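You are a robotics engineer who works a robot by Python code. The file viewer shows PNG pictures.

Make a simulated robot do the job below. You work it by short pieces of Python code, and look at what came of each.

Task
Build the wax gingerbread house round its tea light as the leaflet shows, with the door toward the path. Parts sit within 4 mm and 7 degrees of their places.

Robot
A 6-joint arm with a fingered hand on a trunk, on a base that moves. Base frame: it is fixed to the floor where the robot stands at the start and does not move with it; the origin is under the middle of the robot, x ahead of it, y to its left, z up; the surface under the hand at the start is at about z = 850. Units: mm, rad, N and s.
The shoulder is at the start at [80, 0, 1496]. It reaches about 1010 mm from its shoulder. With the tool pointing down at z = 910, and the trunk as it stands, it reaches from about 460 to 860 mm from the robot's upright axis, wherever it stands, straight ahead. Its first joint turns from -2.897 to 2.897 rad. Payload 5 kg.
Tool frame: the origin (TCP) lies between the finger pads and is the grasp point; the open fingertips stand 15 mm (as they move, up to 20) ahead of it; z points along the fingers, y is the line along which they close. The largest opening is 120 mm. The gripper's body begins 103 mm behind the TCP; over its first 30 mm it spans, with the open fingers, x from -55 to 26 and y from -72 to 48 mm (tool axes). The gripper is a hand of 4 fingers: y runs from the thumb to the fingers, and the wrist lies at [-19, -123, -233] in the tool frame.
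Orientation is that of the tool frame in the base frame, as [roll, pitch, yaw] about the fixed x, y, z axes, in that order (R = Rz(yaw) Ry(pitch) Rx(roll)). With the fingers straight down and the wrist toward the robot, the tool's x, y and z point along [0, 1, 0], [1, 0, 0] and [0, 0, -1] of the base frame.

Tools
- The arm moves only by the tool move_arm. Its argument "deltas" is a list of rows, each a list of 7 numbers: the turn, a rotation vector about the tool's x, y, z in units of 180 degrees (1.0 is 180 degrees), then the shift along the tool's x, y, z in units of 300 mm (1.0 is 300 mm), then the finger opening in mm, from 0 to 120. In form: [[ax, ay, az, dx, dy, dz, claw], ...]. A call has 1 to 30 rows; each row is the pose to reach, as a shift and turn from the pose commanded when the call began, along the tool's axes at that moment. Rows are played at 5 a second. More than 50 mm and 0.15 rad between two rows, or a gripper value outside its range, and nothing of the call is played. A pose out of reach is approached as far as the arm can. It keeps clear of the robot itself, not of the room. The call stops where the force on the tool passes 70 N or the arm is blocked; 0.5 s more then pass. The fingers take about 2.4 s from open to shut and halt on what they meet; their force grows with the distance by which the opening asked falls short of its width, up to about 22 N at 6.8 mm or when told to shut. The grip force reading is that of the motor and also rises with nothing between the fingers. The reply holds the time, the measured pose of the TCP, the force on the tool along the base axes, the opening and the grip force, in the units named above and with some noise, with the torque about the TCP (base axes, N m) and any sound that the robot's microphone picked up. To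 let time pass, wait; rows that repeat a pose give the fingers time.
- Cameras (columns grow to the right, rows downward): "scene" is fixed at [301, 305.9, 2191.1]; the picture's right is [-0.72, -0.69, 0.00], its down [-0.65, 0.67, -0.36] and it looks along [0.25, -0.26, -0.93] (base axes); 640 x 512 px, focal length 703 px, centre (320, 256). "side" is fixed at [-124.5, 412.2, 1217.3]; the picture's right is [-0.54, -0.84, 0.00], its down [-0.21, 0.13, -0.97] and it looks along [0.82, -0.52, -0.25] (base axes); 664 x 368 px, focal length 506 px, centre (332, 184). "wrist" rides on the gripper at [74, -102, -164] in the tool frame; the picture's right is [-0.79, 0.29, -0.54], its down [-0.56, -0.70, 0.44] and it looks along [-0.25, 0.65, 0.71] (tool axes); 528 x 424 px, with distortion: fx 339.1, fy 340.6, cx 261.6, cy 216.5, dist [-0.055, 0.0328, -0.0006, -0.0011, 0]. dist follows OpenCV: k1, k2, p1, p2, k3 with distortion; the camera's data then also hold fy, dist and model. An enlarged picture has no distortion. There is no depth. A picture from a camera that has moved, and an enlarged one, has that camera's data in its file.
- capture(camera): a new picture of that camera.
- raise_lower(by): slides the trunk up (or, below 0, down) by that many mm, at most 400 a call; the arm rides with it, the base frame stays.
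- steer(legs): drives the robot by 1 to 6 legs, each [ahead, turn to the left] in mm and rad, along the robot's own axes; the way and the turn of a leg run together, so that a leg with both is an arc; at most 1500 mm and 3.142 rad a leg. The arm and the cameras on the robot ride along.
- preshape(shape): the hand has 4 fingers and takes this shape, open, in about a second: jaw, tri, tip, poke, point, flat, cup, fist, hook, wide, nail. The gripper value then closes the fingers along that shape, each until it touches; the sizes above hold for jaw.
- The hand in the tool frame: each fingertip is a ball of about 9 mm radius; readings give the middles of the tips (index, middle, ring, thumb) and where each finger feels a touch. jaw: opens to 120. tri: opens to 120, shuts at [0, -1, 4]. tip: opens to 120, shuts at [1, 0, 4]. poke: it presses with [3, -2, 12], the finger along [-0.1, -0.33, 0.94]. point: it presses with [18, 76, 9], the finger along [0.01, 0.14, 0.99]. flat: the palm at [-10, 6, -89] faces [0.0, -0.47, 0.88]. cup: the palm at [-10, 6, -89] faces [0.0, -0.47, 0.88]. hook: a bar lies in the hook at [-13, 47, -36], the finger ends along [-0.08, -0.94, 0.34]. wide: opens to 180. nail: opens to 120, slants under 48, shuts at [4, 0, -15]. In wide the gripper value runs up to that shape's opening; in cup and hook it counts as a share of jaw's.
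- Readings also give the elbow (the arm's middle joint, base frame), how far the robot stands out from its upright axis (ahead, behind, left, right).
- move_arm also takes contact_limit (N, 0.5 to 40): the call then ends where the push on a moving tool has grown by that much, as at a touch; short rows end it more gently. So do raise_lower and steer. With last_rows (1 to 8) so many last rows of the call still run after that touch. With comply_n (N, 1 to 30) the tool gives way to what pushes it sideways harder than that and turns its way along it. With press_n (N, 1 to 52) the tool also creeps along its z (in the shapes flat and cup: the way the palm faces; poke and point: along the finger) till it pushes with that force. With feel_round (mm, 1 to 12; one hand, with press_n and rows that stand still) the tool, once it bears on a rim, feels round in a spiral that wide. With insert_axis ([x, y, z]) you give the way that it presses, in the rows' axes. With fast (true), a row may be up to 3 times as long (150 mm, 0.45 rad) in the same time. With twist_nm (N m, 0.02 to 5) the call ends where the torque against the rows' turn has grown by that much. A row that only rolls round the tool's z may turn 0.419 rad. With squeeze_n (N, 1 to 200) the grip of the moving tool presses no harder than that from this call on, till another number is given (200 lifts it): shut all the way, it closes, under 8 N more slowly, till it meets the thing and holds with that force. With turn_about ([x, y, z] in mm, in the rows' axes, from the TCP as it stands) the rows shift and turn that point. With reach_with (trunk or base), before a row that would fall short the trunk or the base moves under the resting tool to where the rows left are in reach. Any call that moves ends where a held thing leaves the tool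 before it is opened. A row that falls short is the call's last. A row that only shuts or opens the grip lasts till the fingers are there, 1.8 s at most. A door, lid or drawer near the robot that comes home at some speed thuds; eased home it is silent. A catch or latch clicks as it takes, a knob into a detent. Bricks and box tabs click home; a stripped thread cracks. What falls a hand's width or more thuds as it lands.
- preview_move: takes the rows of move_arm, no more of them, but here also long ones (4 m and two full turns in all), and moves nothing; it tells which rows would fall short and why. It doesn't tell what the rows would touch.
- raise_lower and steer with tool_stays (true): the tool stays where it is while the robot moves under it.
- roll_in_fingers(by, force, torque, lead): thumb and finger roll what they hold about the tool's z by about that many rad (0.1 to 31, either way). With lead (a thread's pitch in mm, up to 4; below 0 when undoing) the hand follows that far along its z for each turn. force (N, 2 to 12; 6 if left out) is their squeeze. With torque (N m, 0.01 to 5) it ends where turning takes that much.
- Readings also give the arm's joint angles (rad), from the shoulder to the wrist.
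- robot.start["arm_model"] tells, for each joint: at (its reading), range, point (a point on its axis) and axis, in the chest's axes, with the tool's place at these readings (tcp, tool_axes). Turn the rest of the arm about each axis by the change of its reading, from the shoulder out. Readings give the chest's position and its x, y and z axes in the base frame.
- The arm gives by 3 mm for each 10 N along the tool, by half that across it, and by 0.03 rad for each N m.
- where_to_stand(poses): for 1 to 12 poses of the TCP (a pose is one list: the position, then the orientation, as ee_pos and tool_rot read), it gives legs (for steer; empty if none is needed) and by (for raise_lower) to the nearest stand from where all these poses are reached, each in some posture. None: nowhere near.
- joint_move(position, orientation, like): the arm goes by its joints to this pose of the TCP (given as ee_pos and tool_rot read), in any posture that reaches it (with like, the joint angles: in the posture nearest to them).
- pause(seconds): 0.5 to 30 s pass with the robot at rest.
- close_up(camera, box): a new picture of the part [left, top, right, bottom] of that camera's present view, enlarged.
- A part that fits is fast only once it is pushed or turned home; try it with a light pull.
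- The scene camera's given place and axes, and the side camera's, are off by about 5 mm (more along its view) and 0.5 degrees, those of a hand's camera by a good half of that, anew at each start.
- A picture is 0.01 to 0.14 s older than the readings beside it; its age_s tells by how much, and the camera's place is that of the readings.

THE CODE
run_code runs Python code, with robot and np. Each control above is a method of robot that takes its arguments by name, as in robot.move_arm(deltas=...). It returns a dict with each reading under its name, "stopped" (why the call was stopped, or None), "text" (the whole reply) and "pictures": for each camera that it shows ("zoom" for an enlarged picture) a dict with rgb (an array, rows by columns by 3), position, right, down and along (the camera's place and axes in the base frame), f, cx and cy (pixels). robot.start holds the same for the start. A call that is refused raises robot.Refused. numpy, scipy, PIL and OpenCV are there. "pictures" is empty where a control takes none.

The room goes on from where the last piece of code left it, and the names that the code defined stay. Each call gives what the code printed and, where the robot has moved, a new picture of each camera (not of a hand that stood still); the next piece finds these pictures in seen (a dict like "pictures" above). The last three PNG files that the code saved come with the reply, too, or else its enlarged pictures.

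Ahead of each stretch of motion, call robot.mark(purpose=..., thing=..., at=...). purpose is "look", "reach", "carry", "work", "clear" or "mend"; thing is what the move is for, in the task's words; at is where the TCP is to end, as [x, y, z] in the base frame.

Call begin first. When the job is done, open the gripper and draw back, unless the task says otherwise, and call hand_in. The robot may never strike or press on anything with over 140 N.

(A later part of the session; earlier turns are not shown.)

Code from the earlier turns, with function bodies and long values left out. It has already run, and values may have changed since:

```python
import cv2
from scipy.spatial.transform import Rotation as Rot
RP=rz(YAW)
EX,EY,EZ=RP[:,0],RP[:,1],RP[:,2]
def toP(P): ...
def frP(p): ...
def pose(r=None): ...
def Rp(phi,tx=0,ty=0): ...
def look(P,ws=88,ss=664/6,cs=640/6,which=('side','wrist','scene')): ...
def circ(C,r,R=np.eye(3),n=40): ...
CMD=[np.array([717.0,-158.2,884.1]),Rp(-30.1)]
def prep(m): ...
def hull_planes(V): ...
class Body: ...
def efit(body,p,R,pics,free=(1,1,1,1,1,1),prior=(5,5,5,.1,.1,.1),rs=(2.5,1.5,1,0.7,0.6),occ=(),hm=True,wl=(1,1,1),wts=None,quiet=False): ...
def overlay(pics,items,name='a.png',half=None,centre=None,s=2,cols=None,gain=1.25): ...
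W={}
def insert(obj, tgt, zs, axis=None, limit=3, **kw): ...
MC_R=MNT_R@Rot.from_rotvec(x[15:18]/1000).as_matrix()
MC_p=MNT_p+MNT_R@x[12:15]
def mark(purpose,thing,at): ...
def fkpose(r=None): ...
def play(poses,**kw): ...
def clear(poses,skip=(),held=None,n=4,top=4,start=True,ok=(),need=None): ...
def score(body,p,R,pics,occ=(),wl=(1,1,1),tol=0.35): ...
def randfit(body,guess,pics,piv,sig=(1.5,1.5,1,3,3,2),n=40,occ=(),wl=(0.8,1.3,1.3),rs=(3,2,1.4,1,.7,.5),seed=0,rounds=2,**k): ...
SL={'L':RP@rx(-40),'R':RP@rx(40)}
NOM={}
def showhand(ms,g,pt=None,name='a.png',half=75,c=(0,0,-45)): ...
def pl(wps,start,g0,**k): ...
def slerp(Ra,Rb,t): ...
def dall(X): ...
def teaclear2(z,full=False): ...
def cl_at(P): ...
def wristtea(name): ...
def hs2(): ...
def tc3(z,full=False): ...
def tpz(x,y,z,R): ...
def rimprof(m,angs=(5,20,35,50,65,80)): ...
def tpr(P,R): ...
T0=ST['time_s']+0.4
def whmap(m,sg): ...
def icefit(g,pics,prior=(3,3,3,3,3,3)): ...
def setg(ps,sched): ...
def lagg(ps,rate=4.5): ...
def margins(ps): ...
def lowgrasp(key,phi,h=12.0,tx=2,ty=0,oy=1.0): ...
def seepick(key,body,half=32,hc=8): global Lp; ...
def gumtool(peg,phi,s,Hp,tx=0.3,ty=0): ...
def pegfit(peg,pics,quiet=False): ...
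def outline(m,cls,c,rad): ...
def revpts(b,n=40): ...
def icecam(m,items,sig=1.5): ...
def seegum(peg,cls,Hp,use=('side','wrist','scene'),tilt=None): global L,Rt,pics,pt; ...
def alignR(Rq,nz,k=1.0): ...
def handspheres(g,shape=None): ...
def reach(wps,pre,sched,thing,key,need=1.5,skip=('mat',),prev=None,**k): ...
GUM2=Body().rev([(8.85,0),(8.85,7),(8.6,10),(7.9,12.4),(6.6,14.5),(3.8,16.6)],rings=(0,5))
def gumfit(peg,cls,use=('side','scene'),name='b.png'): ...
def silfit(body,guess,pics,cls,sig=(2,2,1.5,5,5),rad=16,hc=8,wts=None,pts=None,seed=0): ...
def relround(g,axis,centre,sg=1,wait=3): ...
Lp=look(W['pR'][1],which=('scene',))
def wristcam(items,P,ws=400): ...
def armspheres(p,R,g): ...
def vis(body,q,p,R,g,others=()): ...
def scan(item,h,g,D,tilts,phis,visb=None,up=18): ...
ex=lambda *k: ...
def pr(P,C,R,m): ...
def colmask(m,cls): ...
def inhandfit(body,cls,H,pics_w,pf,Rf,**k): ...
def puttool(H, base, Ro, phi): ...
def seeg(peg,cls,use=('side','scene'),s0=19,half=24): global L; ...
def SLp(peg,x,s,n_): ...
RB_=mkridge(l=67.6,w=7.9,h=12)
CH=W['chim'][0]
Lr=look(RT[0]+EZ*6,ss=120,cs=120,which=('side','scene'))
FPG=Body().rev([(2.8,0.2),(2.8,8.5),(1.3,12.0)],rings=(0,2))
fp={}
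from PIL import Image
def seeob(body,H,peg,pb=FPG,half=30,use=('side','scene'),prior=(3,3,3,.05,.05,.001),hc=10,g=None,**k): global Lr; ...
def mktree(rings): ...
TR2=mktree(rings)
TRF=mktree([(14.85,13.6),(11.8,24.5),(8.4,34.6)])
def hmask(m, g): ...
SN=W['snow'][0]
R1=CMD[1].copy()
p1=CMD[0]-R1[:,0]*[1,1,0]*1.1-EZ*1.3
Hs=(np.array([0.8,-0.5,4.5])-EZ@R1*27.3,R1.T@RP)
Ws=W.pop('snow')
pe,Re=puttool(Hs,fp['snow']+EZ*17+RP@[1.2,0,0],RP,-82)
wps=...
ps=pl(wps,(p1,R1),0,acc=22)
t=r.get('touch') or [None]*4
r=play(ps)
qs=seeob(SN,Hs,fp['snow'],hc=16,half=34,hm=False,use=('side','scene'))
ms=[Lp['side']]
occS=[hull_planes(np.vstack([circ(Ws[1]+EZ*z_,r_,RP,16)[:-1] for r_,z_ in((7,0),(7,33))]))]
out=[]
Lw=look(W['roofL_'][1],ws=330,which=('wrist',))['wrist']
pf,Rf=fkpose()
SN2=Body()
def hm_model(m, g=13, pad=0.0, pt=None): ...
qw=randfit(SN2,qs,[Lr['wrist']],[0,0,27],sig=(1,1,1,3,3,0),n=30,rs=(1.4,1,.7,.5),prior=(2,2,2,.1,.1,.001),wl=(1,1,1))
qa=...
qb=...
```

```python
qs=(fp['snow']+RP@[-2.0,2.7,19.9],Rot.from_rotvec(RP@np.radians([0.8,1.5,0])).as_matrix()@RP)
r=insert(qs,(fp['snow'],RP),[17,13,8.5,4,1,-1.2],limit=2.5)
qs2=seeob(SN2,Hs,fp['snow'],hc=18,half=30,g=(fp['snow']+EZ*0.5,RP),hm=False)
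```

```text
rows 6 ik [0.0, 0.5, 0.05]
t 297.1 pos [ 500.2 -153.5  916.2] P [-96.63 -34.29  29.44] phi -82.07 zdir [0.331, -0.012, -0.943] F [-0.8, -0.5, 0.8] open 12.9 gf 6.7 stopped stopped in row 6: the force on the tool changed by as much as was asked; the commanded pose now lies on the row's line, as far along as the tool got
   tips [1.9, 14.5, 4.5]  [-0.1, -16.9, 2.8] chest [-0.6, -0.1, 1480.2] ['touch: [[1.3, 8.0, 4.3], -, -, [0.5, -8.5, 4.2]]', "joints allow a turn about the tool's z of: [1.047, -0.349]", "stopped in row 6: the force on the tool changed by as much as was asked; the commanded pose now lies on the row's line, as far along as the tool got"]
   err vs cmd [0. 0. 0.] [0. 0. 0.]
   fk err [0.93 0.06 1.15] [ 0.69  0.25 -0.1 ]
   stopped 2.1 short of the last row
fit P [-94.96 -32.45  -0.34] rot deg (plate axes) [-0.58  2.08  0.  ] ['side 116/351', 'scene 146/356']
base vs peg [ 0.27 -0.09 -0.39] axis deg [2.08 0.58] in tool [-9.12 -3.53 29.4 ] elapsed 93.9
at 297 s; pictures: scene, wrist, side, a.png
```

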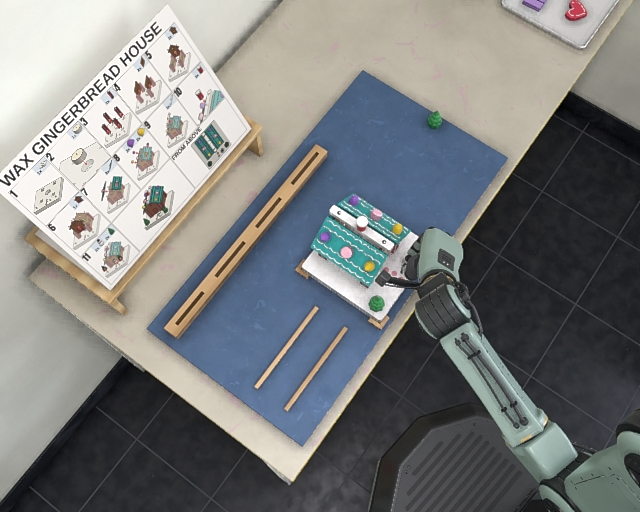

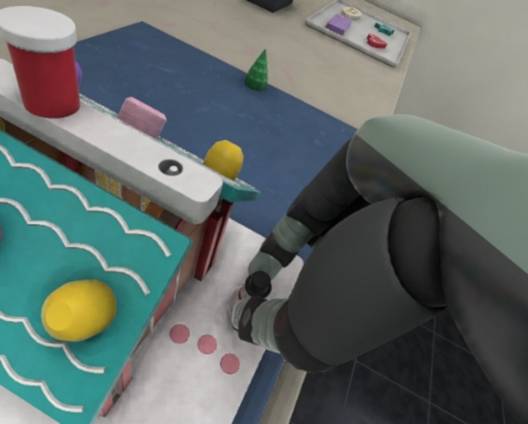

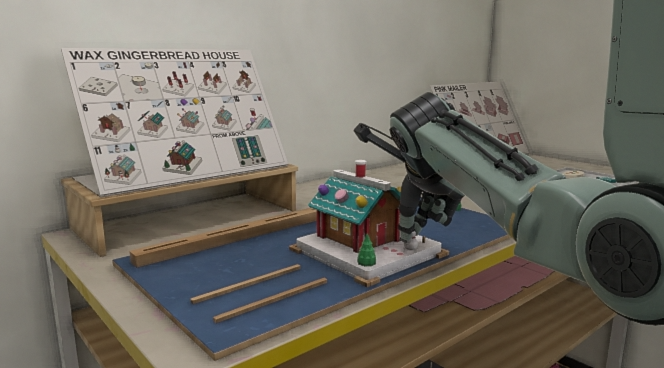

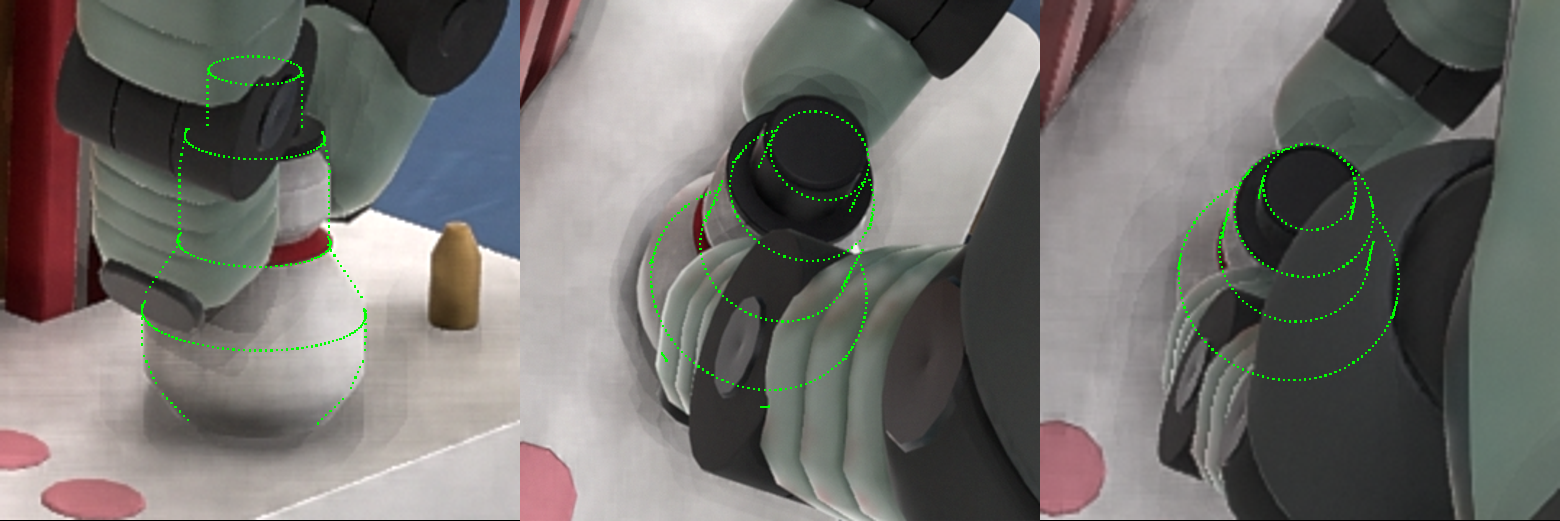

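```python
W['snow_']=[SN,fp['snow'],RP]; W.pop('peg_snow')
Lc=look(W['treeR'][1]+EZ*22,which=('scene',)); qtr=efit(TRF,*W['treeR'][1:],[Lc['scene']],free=(1,1,0,0,0,0),rs=(1.5,1,.7,.5),hm=False); W['treeR'][1]=qtr[0]
p0,R0=CMD[0].copy(),CMD[1].copy(); p1=p0+RP@[-1.0,0.6,-1.2]
pre=[(p1,R0,42)]*3+[(p1+EZ*2.0,R0,42)]
Rt_=Rp(-52,-2.5,22); pgt=W['treeR'][1]+EZ*12.3-Rt_@[0.8,-1.0,4.0]+RP@[1.5,-1.0,0]
wps=[(p1+EZ*48-EX*10,R0,42,20),(frP([-92,-150,88]),slerp(R0,Rt_,0.35),42,50),(pgt+EZ*92+EY*22-EX*16,slerp(R0,Rt_,0.92),42,45),(pgt+EZ*42-EX*3,Rt_,42,20),(pgt,Rt_,42)]
ps=reach(wps,pre,{0:42},'tree','treeR',need=None,acc=24); print(margins(ps))
for i in range(4,len(ps)): print(i,toP(ps[i][0]).round(),end=' '); clear(lagg(ps)[i-1:i+1],start=False,top=2,skip=('mat',))
```

```text
fit P [  41.41 -347.03  -21.96] rot deg (plate axes) [0. 0. 0.] ['scene 203/304']
clear [('treeR', 4.8), ('snow_', 9.1), ('roofR_', 16.4), ('postFR', 25.8), ('peg_treeR', 27.7)]
16 rows, margins 0.42
[0.55, 0.55, 0.55, 0.54, 0.5, 0.42, 0.45, 0.52, 0.63, 0.78, 0.85, 0.91, 1.02, 0.87, 0.73, 0.68]
4 [-99. -35.  43.] clear [('snow_', 6.9), ('peg_treeR', 10.1)]
5 [-104.  -44.   75.] clear [('snow_', 9.1), ('roofR_', 16.4)]
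6 [-99. -91.  82.] clear [('roofR_', 17.7), ('snow_', 20.8)]
7 [ -90. -137.   86.] clear [('roofR_', 22.3), ('snow_', 26.9)]
8 [ -71. -181.   88.] clear [('roofR_', 34.4), ('postFR', 39.5)]
9 [ -45. -221.   87.] clear [('roofR_', 62.9), ('plate', 72.9)]
10 [ -19. -260.   87.] clear [('treeR', 78.8), ('roofR_', 88.5)]
11 [   7. -300.   86.] clear [('treeR', 45.8), ('roofR_', 114.0)]
12 [  30. -336.   67.] clear [('treeR', 27.0), ('roofR_', 138.7)]
13 [  39. -349.   28.] clear [('treeR', 16.4), ('roofR_', 157.3)]
14 [  41. -350.    3.] clear [('treeR', 7.1), ('plate', 158.4)]
15 [  42. -350.   -6.] clear [('treeR', 4.8), ('plate', 149.3)]
at 297 s; pictures: 934_zoom.png
```

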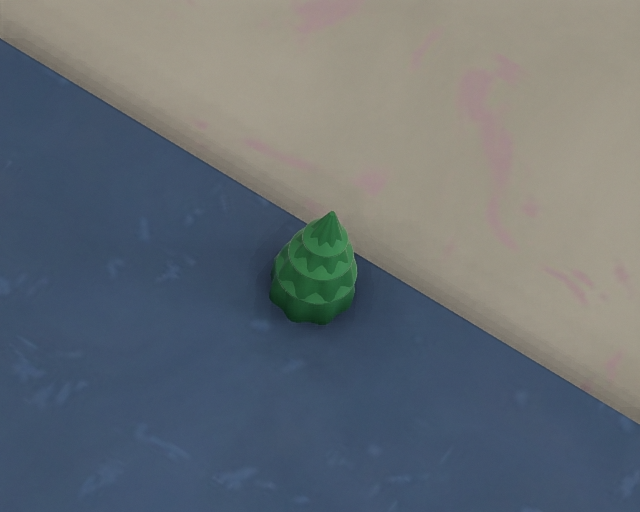

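```python
pre=[(p-EX*0.7,R,g) for p,R,g in relround(42,EZ,fp['snow'],sg=1)]; p1,R0=pre[0][:2]; pre[-1]=(p1+EZ*2,R0,42)
wps[0]=(p1+EZ*48-EX*10,R0,42,20)
ps=reach(wps,pre,{0:42},'tree','treeR',need=5,acc=24)
mark('reach','tree',pgt)
r=play(ps,squeeze_n=200)
seepick('treeR',TRF,half=40,hc=20)
Lc=look(fp['snow']+EZ*20,which=('side','scene')); pp=[Lc['side'],Lc['scene']]
qsn=efit(SN2,fp['snow'],RP,pp,rs=(2,1.5,1,.7,.5),prior=(3,3,3,.1,.1,.001),hm=False); print('snowman vs peg',(qsn[0]-fp['snow'])@RP,np.degrees(qsn[1][:,2]@RP)[:2])
overlay(pp,[(SN2,*qsn)],'b.png',half=30,centre=fp['snow']+EZ*20)
pf,Rf=fkpose(); wc=Lp['wrist']; pw,Rw=pose(); wc['C'],wc['R']=pf+Rf@MC_p,Rf@MC_R
qt=efit(TRF,W['treeR'][1]+(pf-pw),RP,[wc],free=(1,1,1,0,0,0),rs=(2,1.3,.8,.5),prior=(2,2,1,.1,.1,.1),hm=False)
print('TCP over base',(pf-qt[0])@EZ,'axis at h=13 in tool',(qt[0]+EZ*13-pf)@Rf)
showhand([Lp['side'],Lp['scene']],r['opening'],pt=(pf,Rf),half=45,c=(0,0,-5),name='c.png')
```

```text
clear [('treeR', 4.8), ('snow_', 8.8), ('roofR_', 15.0), ('postFR', 24.3), ('peg_treeR', 28.9)]
16 rows, margins 0.41
rows 16 ik [0.0, 0.41, 0.27]
t 300.8 pos [ 678.  -446.4  880. ] P [  39.65 -348.66   -6.76] phi -53.17 zdir [0.327, 0.195, -0.925] F [0.2, 0.9, -0.6] open 42.2 gf 0.0 stopped None
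   tips [-0.2, 30.0, 4.8]  [-0.3, -31.5, 2.7] chest [-0.3, -0.3, 1480.2] ["joints allow a turn about the tool's z of: [1.047, -0.349]"]
   err vs cmd [-2.17  1.12 -0.55] [ 0.97 -4.77 -3.87]
   fk err [-2.1   1.93  0.9 ] [ 1.27 -3.94 -4.4 ]
elapsed 97.6 TCP over mat fk 16.6 read 15.2 part in tool by fk [-0.71 -0.07  7.44] touch []
fit P [-95.25 -31.66  -0.4 ] rot deg (plate axes) [1.   0.12 0.  ] ['side 206/353', 'scene 270/355']
snowman vs peg [-0.02  0.69 -0.45] [ 0.12 -1.  ]
fit P [  43.39 -348.76  -23.99] rot deg (plate axes) [0. 0. 0.] ['wrist 264/292']
TCP over base 18.679578606102382 axis at h=13 in tool [0.31 2.56 6.38]
at 301 s; pictures: scene, wrist, side, a.png, b.png, c.png
```

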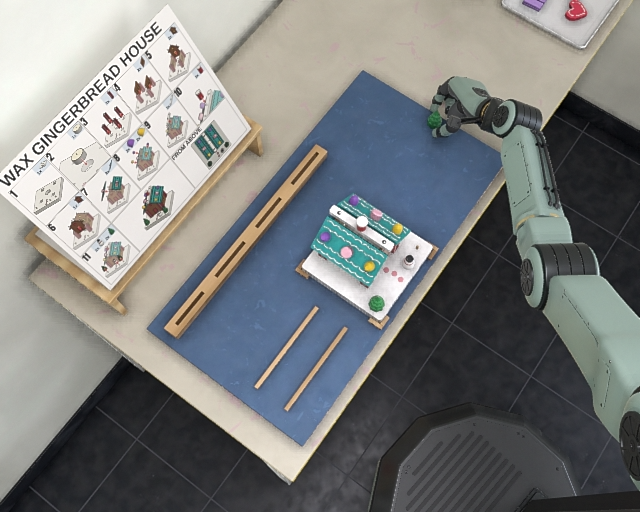

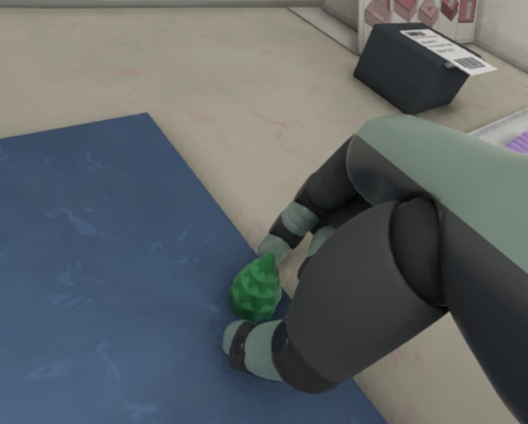

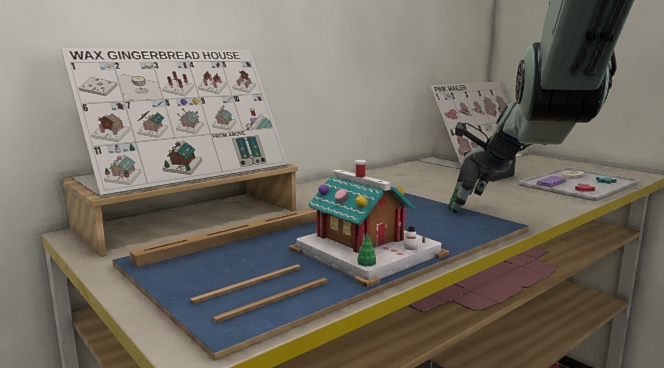

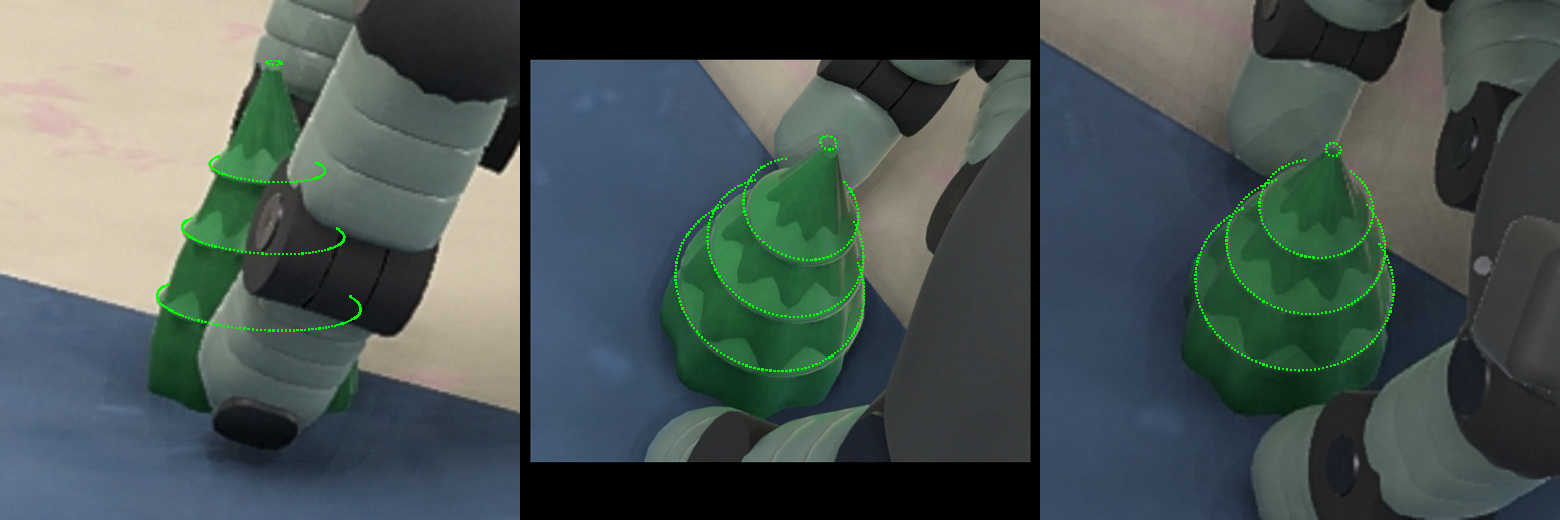

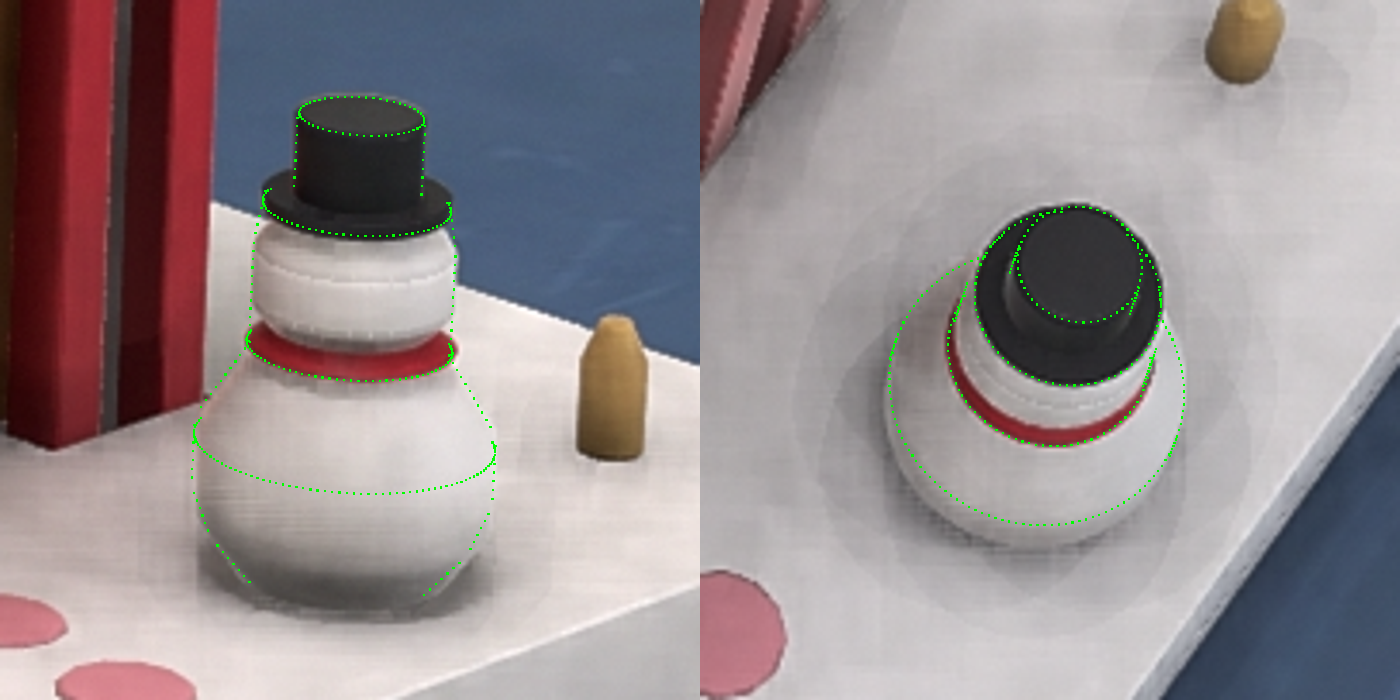

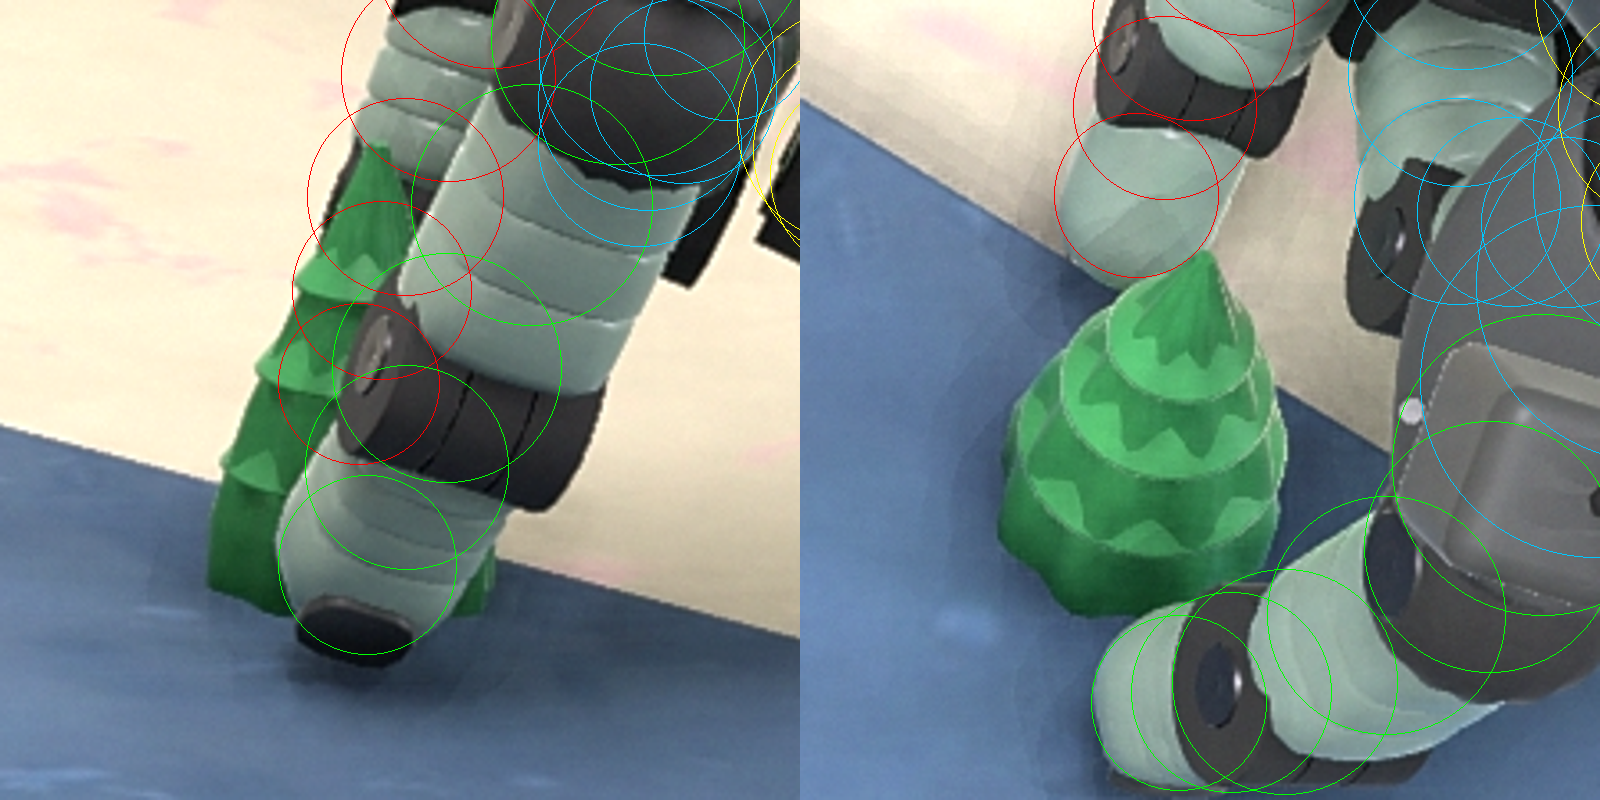

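```python
W['snow_'][1]=qsn[0]+EZ*0.4
dR=Rot.from_rotvec(EZ*0.031).as_matrix(); R1=dR@CMD[1]; cT=W['treeR'][1]; p1=cT+dR@(CMD[0]-cT)+CMD[1][:,1]*[1,1,0]*0.8
Ht=(np.array([0.7,-1.2,4.6])-EZ@R1*12.6,R1.T@RP); Wt=W.pop('treeR')
pe,Re=puttool(Ht,fp['treeR']+EZ*17.5+RP@[2.0,-1.0,0],RP,-27)
wps=[(p1+EZ*46,slerp(R1,Re,0.08),0,26),(frP([-88,-165,60]),slerp(R1,Re,0.85),0,55),(pe+EZ*12+RP@[-5,-12,0],Re,0,16),(pe,Re,0)]
ps=pl(wps,(p1,R1),0,acc=20); print(len(ps),margins(ps)); clear(ps[1:],skip=('mat',),held=(TR2,*Ht,26),start=False,top=6,need=5)
r=play([(p1,R1,0)]*4,squeeze_n=7)
t=r.get('touch') or [None]*4
assert t[0] and t[3] and 16<r['opening']<31 and r['grasp_force']>4
mark('carry','tree',pe-EZ*17.5)
r=play(ps)
qt=seeob(TRF,Ht,fp['treeR'],hc=16,half=38,hm=False)
```

```text
11 [0.69, 0.83, 1.0, 0.89, 0.8, 0.72, 0.66, 0.64, 0.65, 0.68, 0.7]
clear [('roofR_', 8.1), ('held-peg_treeR', 10.1), ('held-roofR_', 11.2), ('peg_treeR', 14.9), ('held-postFR', 15.7), ('held-snow_', 15.8)]
rows 4 ik [0.0, 0.64, 0.07]
t 302.1 pos [ 679.5 -446.7  880. ] P [  41.09 -349.16   -6.76] phi -51.43 zdir [0.32, 0.205, -0.925] F [-0.6, 0.7, -0.7] open 23.0 gf 7.5 stopped None
   tips [1.9, 19.2, 4.6]  [-0.3, -22.1, 2.6] chest [-0.2, -0.3, 1480.2] ['mean force: [0.14, -0.01, -0.01]', 'touch: [[1.5, 11.1, 5.0], -, -, [0.7, -14.6, 3.1]]', "joints allow a turn about the tool's z of: [1.047, -0.175]"]
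   err vs cmd [-1.32  1.36 -0.55] [ 1.01 -3.38 -4.49]
   fk err [-1.94  1.43  0.56] [ 1.37 -5.79 -5.91]
rows 11 ik [0.0, 0.64, 0.24]
t 304.8 pos [ 509.2 -191.9  920. ] P [-92.94 -73.56  33.24] phi -27.02 zdir [0.207, 0.32, -0.924] F [-0.6, -0.7, -0.9] open 21.5 gf 6.6 stopped None
   tips [1.9, 19.2, 4.6]  [-0.3, -22.1, 2.6] chest [-0.3, -0.2, 1480.2] ['touch: [[0.8, 13.4, 5.3], -, -, [0.5, -13.7, 3.4]]', "joints allow a turn about the tool's z of: [1.745, -1.571]"]
   err vs cmd [-3.88  1.74 -1.07] [ 4.21 -3.3  -0.18]
   fk err [-2.82  1.76  0.19] [ 2.22 -3.18  0.36]
fit P [-92.58 -70.75  19.22] rot deg (plate axes) [-0.42  0.18 24.18] ['side 152/257', 'scene 213/350']
base vs peg [-1.4   1.47 19.06] axis deg [0.09 0.45] in tool [-3.2  -2.52 15.09] elapsed 101.6
at 305 s; pictures: scene, wrist, side, a.png
```

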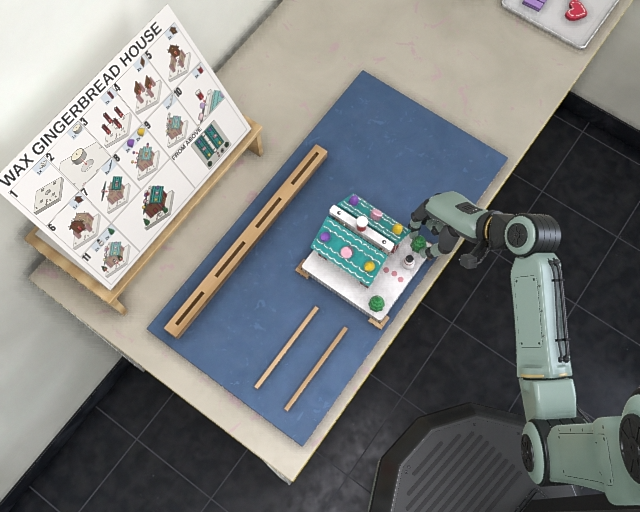

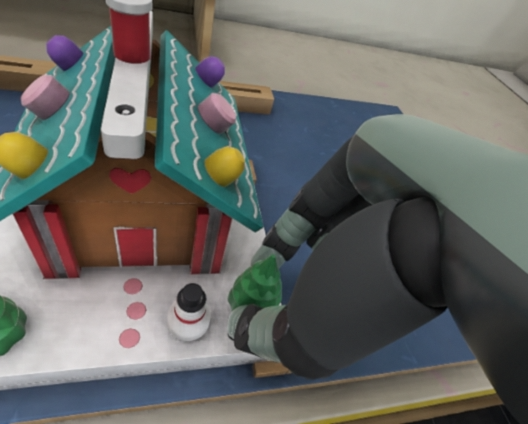

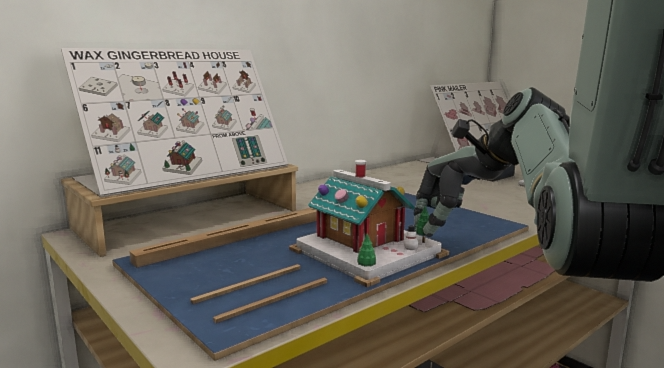

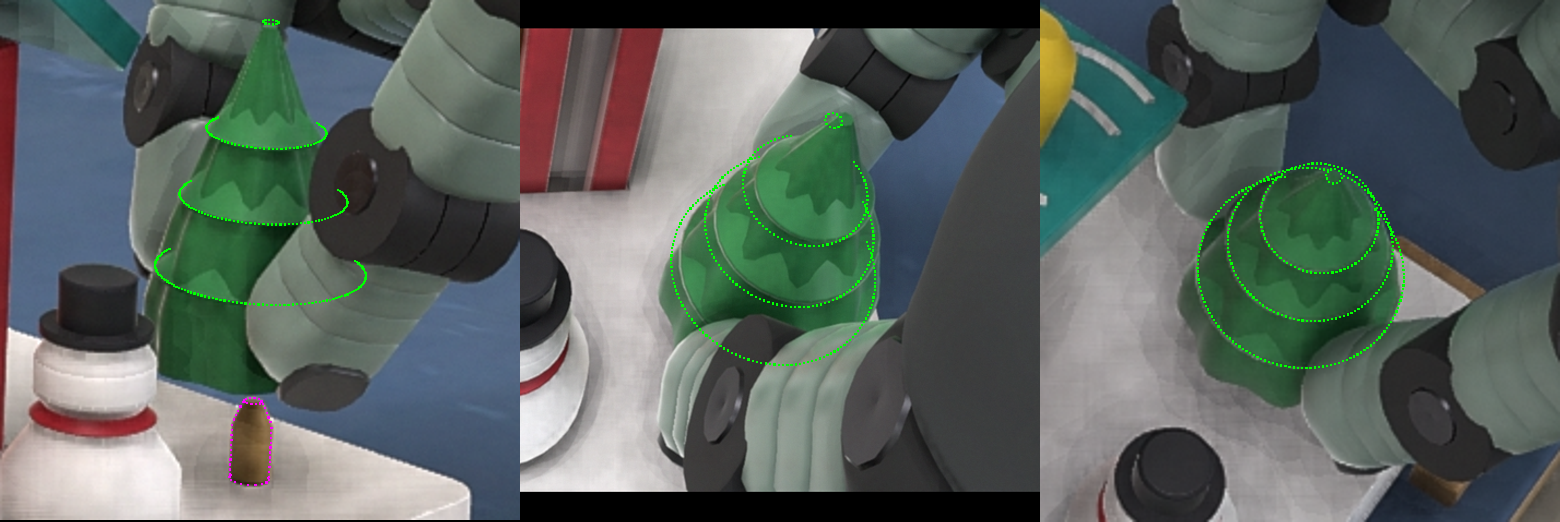

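```python
qt=(fp['treeR']+RP@[-1.2,1.4,19.1],RP)
r=insert(qt,(fp['treeR'],RP),[16.5,12.5,8,4,1,-1.0],limit=2.5)
qt2=seeob(TRF,Ht,fp['treeR'],hc=20,half=34,g=(fp['treeR']+EZ*0.5,RP),hm=False)
```

```text
rows 6 ik [0.0, 0.71, 0.02]
t 306.8 pos [ 512.7 -194.6  901.1] P [-89.84 -76.71  14.34] phi -27.02 zdir [0.207, 0.32, -0.924] F [-0.5, -0.9, 0.3] open 21.5 gf 6.3 stopped stopped in row 6: the force on the tool changed by as much as was asked; the commanded pose now lies on the row's line, as far along as the tool got
   tips [1.9, 19.2, 4.6]  [0.0, -22.2, 4.4] chest [-0.5, -0.2, 1480.2] ['touch: [[0.6, 11.7, 4.2], -, -, [-0.1, -13.8, 4.0]]', "joints allow a turn about the tool's z of: [1.745, -1.745]", "stopped in row 6: the force on the tool changed by as much as was asked; the commanded pose now lies on the row's line, as far along as the tool got"]
   err vs cmd [0. 0. 0.] [0. 0. 0.]
   fk err [-0.76  0.79  1.18] [-1.54  0.48  0.3 ]
   stopped 0.1 short of the last row
fit P [-91.12 -71.89   0.19] rot deg (plate axes) [0.09 1.02 0.  ] ['side 123/256', 'scene 254/348']
base vs peg [0.05 0.33 0.03] axis deg [ 1.02 -0.09] in tool [-2.65 -2.95 15.36] elapsed 103.6
at 307 s; pictures: scene, wrist, side, a.png
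```

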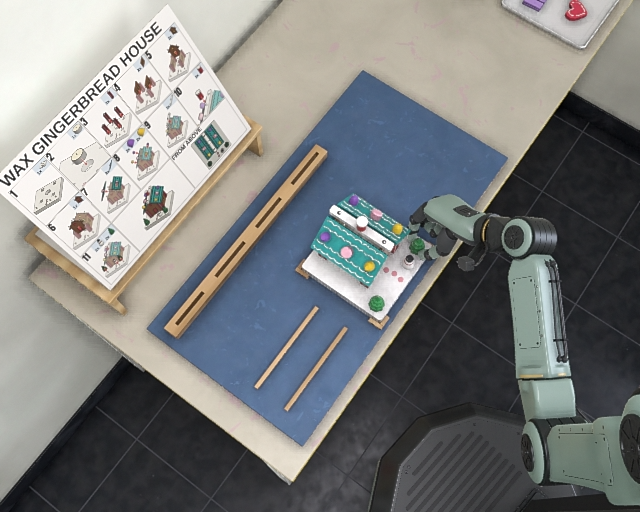

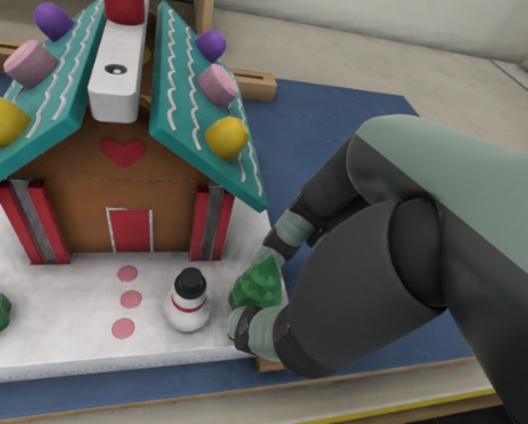

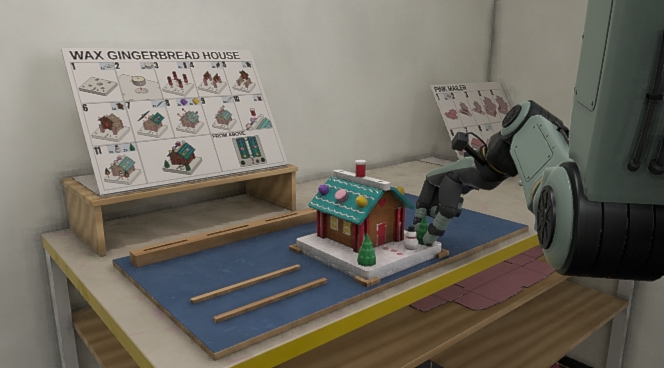

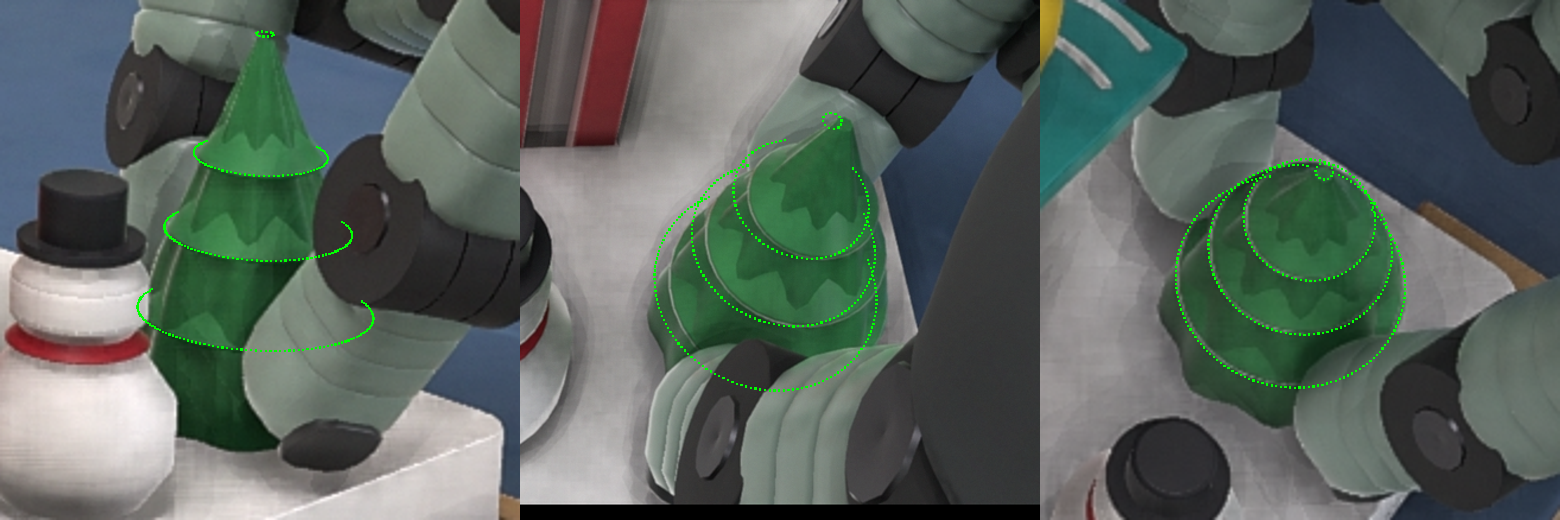

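```python
W['treeR_']=[Wt[0],fp['treeR'],RP]; W.pop('peg_treeR')
pre=relround(38,EZ,fp['treeR'],sg=-1); p1,R0=pre[0][:2]; pre[-1]=(p1+EZ*2,R0,38)
bk=-R0[:,0]*[1,1,0]; bk/=np.linalg.norm(bk)
pend=frP([-150,-175,125])
wps=[(p1+EZ*30+bk*26,R0,38,18),(pend,R0,70)]
ps=reach(wps,pre,{0:38,6:70},'tree','treeR_',need=6,acc=24)
for i in range(4,len(ps)): print(i,toP(ps[i][0]).round(),end=' '); clear(lagg(ps)[i-1:i+1],start=False,top=3,skip=('mat',))
mark('clear','tree',pend)
r=play(ps,squeeze_n=200); print('elapsed',r['time_s']-T0)
```

```text
clear [('treeR_', 7.7), ('plate', 16.4), ('roofR_', 20.8), ('snow_', 28.0), ('gabF', 36.7)]
10 rows, margins 0.38
4 [-92. -84.  25.] clear [('treeR_', 1.0), ('plate', 4.3), ('snow_', 15.4)]
5 [-103. -104.   48.] clear [('treeR_', 7.7), ('plate', 16.4), ('roofR_', 20.8)]
6 [-122. -132.   79.] clear [('roofR_', 31.4), ('treeR_', 33.8), ('plate', 41.7)]
7 [-137. -156.  104.] clear [('roofR_', 57.5), ('plate', 70.8), ('treeR_', 73.8)]
8 [-147. -170.  120.] clear [('roofR_', 89.5), ('plate', 93.7), ('postFR', 102.1)]
9 [-150. -175.  125.] clear [('roofR_', 102.0), ('plate', 106.5), ('postFR', 112.2)]
rows 10 ik [0.0, 0.38, 0.11]
t 309.3 pos [ 464.8 -299.6 1011.6] P [-151.59 -174.21  124.84] phi -28.73 zdir [0.219, 0.315, -0.923] F [-0.4, -0.9, -0.1] open 69.7 gf 0.0 stopped None
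   tips [0.0, 44.2, 5.5]  [-0.3, -45.1, 4.1] chest [-0.4, -0.2, 1480.2] ["joints allow a turn about the tool's z of: [1.396, -1.047]"]
   err vs cmd [-1.68  0.56 -0.16] [ 5.36 -5.84  0.06]
   fk err [-1.75  1.2   0.62] [ 4.75 -5.37 -2.01]
elapsed 106.1
at 309 s; pictures: scene, wrist, side
```

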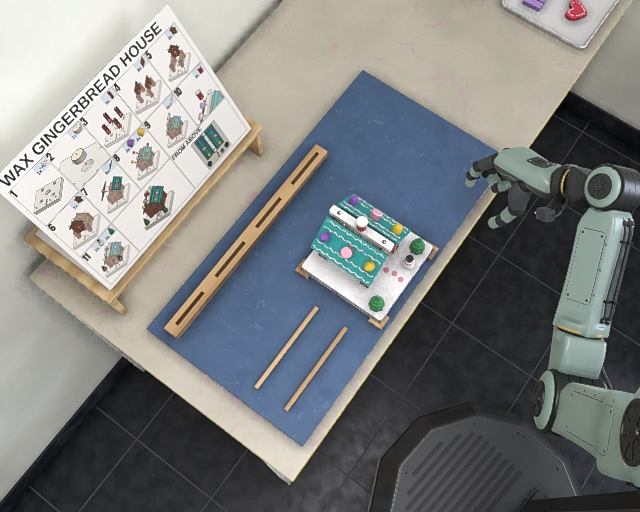

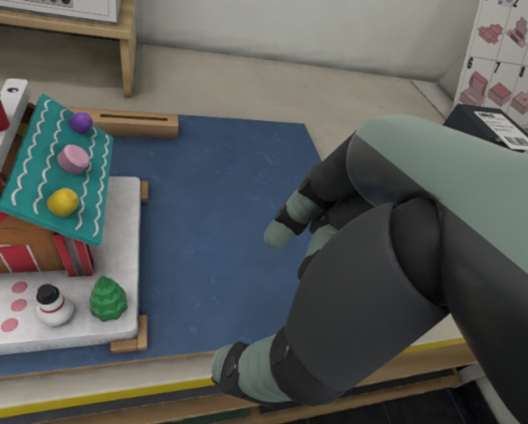

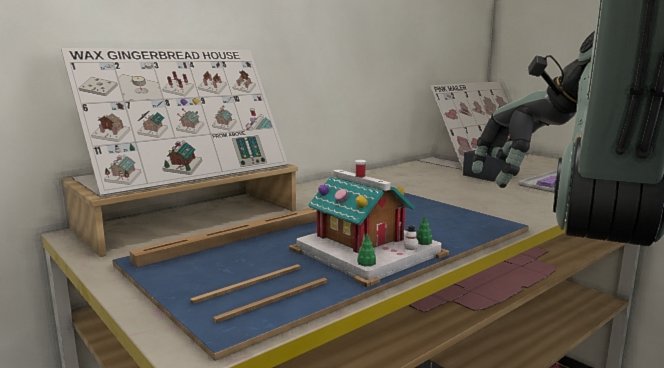

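```python
def chk(name,body,g,nom,hc=8,use=('side','scene'),prior=(3,3,3,.1,.1,.001),rs=(2,1.5,1,.7,.5),occ=()):
    Lk=look(g[0]+g[1][:,2]*hc,which=use,ss=120,cs=120); pp=[Lk[c] for c in use]
    for m in pp: m['hm']=np.zeros(m['rgb'].shape[:2],bool)
    q=efit(body,*g,pp,rs=rs,prior=prior,hm=False,quiet=True,occ=occ)
    print('%-7s off'%name,((q[0]-nom[0])@RP).round(1),'tilt %.1f'%np.degrees(np.arccos(np.clip(q[1][:,2]@nom[1][:,2],-1,1))),score(body,*q,pp).round()); return q
F={}
for k,pg_ in(('gumLF','FL'),('gumLB','BL'),('gumRF','FR'),('gumRB','BR')):
    F[k]=(GUM2,*chk(k,GUM2,(W[k][1],SL[pg_[1]]),(NOM[k][1],SL[pg_[1]]),prior=(1.5,1.5,1.5,.15,.15,.001),rs=(1.2,.8,.6,.5)))
F['ridge']=(RB_,*chk('ridge',RB_,W['ridge_'][1:],(NOM['ridge_'][1],RP),prior=(3,3,3,.03,.03,.03)))
F['chim']=(CH,*chk('chimney',CH,W['chim_'][1:],(NOM['chim_'][1],RP)))
for k,b in(('treeL',TRF),('treeR',TRF),('snow',SN2)): F[k]=(b,*chk(k,b,(fp[k],RP),(fp[k],RP),hc=20))
for k in('roofL_','roofR_'):
    F[k]=(W[k][0],*chk(k,W[k][0],W[k][1:],(NOM[k][1],SL[k[4]]),prior=(1.5,1.5,1.5,.02,.02,.02),rs=(1.5,1,.7,.5),use=('side','scene') if k=='roofL_' else ('scene',)))
Lf=look(frP([-20,0,55]),ss=190,cs=190,which=('side','scene'))
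overlay([Lf['side'],Lf['scene']],[],'a.png',s=1.3)
overlay([Lf['side'],Lf['scene']],list(F.values()),'b.png',s=1.3)
z1=robot.close_up(camera='side',box=[165,125,285,191.5])['pictures']['zoom']['rgb']; Image.fromarray(z1).resize((1328,736)).save('c.png')
print(robot.capture(camera='side').get('time_s'))
```

```text
gumLF   off [ 0.5 -0.9  0.9] tilt 0.1 [79. 74.]
gumLB   off [ 0.7 -0.9  0.5] tilt 0.6 [84. 73.]
gumRF   off [-0.2 -0.4  0.9] tilt 6.3 [39. 86.]
gumRB   off [-0.3 -0.8  0.9] tilt 0.9 [22. 84.]
ridge   off [ 1.2 -0.5  0.1] tilt 1.0 [296. 270.]
chimney off [ 1.4 -0.1  0.1] tilt 0.4 [167. 165.]
treeL   off [-0.9  0.3 -0.3] tilt 1.7 [197. 214.]
treeR   off [ 0.5  0.2 -0.3] tilt 1.0 [189. 204.]
snow    off [-0.1  0.5 -0.5] tilt 0.8 [211. 212.]
roofL_  off [-0.5  0.7  0.8] tilt 2.0 [227. 204.]
roofR_  off [-1.4 -1.4  1.2] tilt 0.8 [245.]
None
at 309 s; pictures: a.png, b.png, c.png
```

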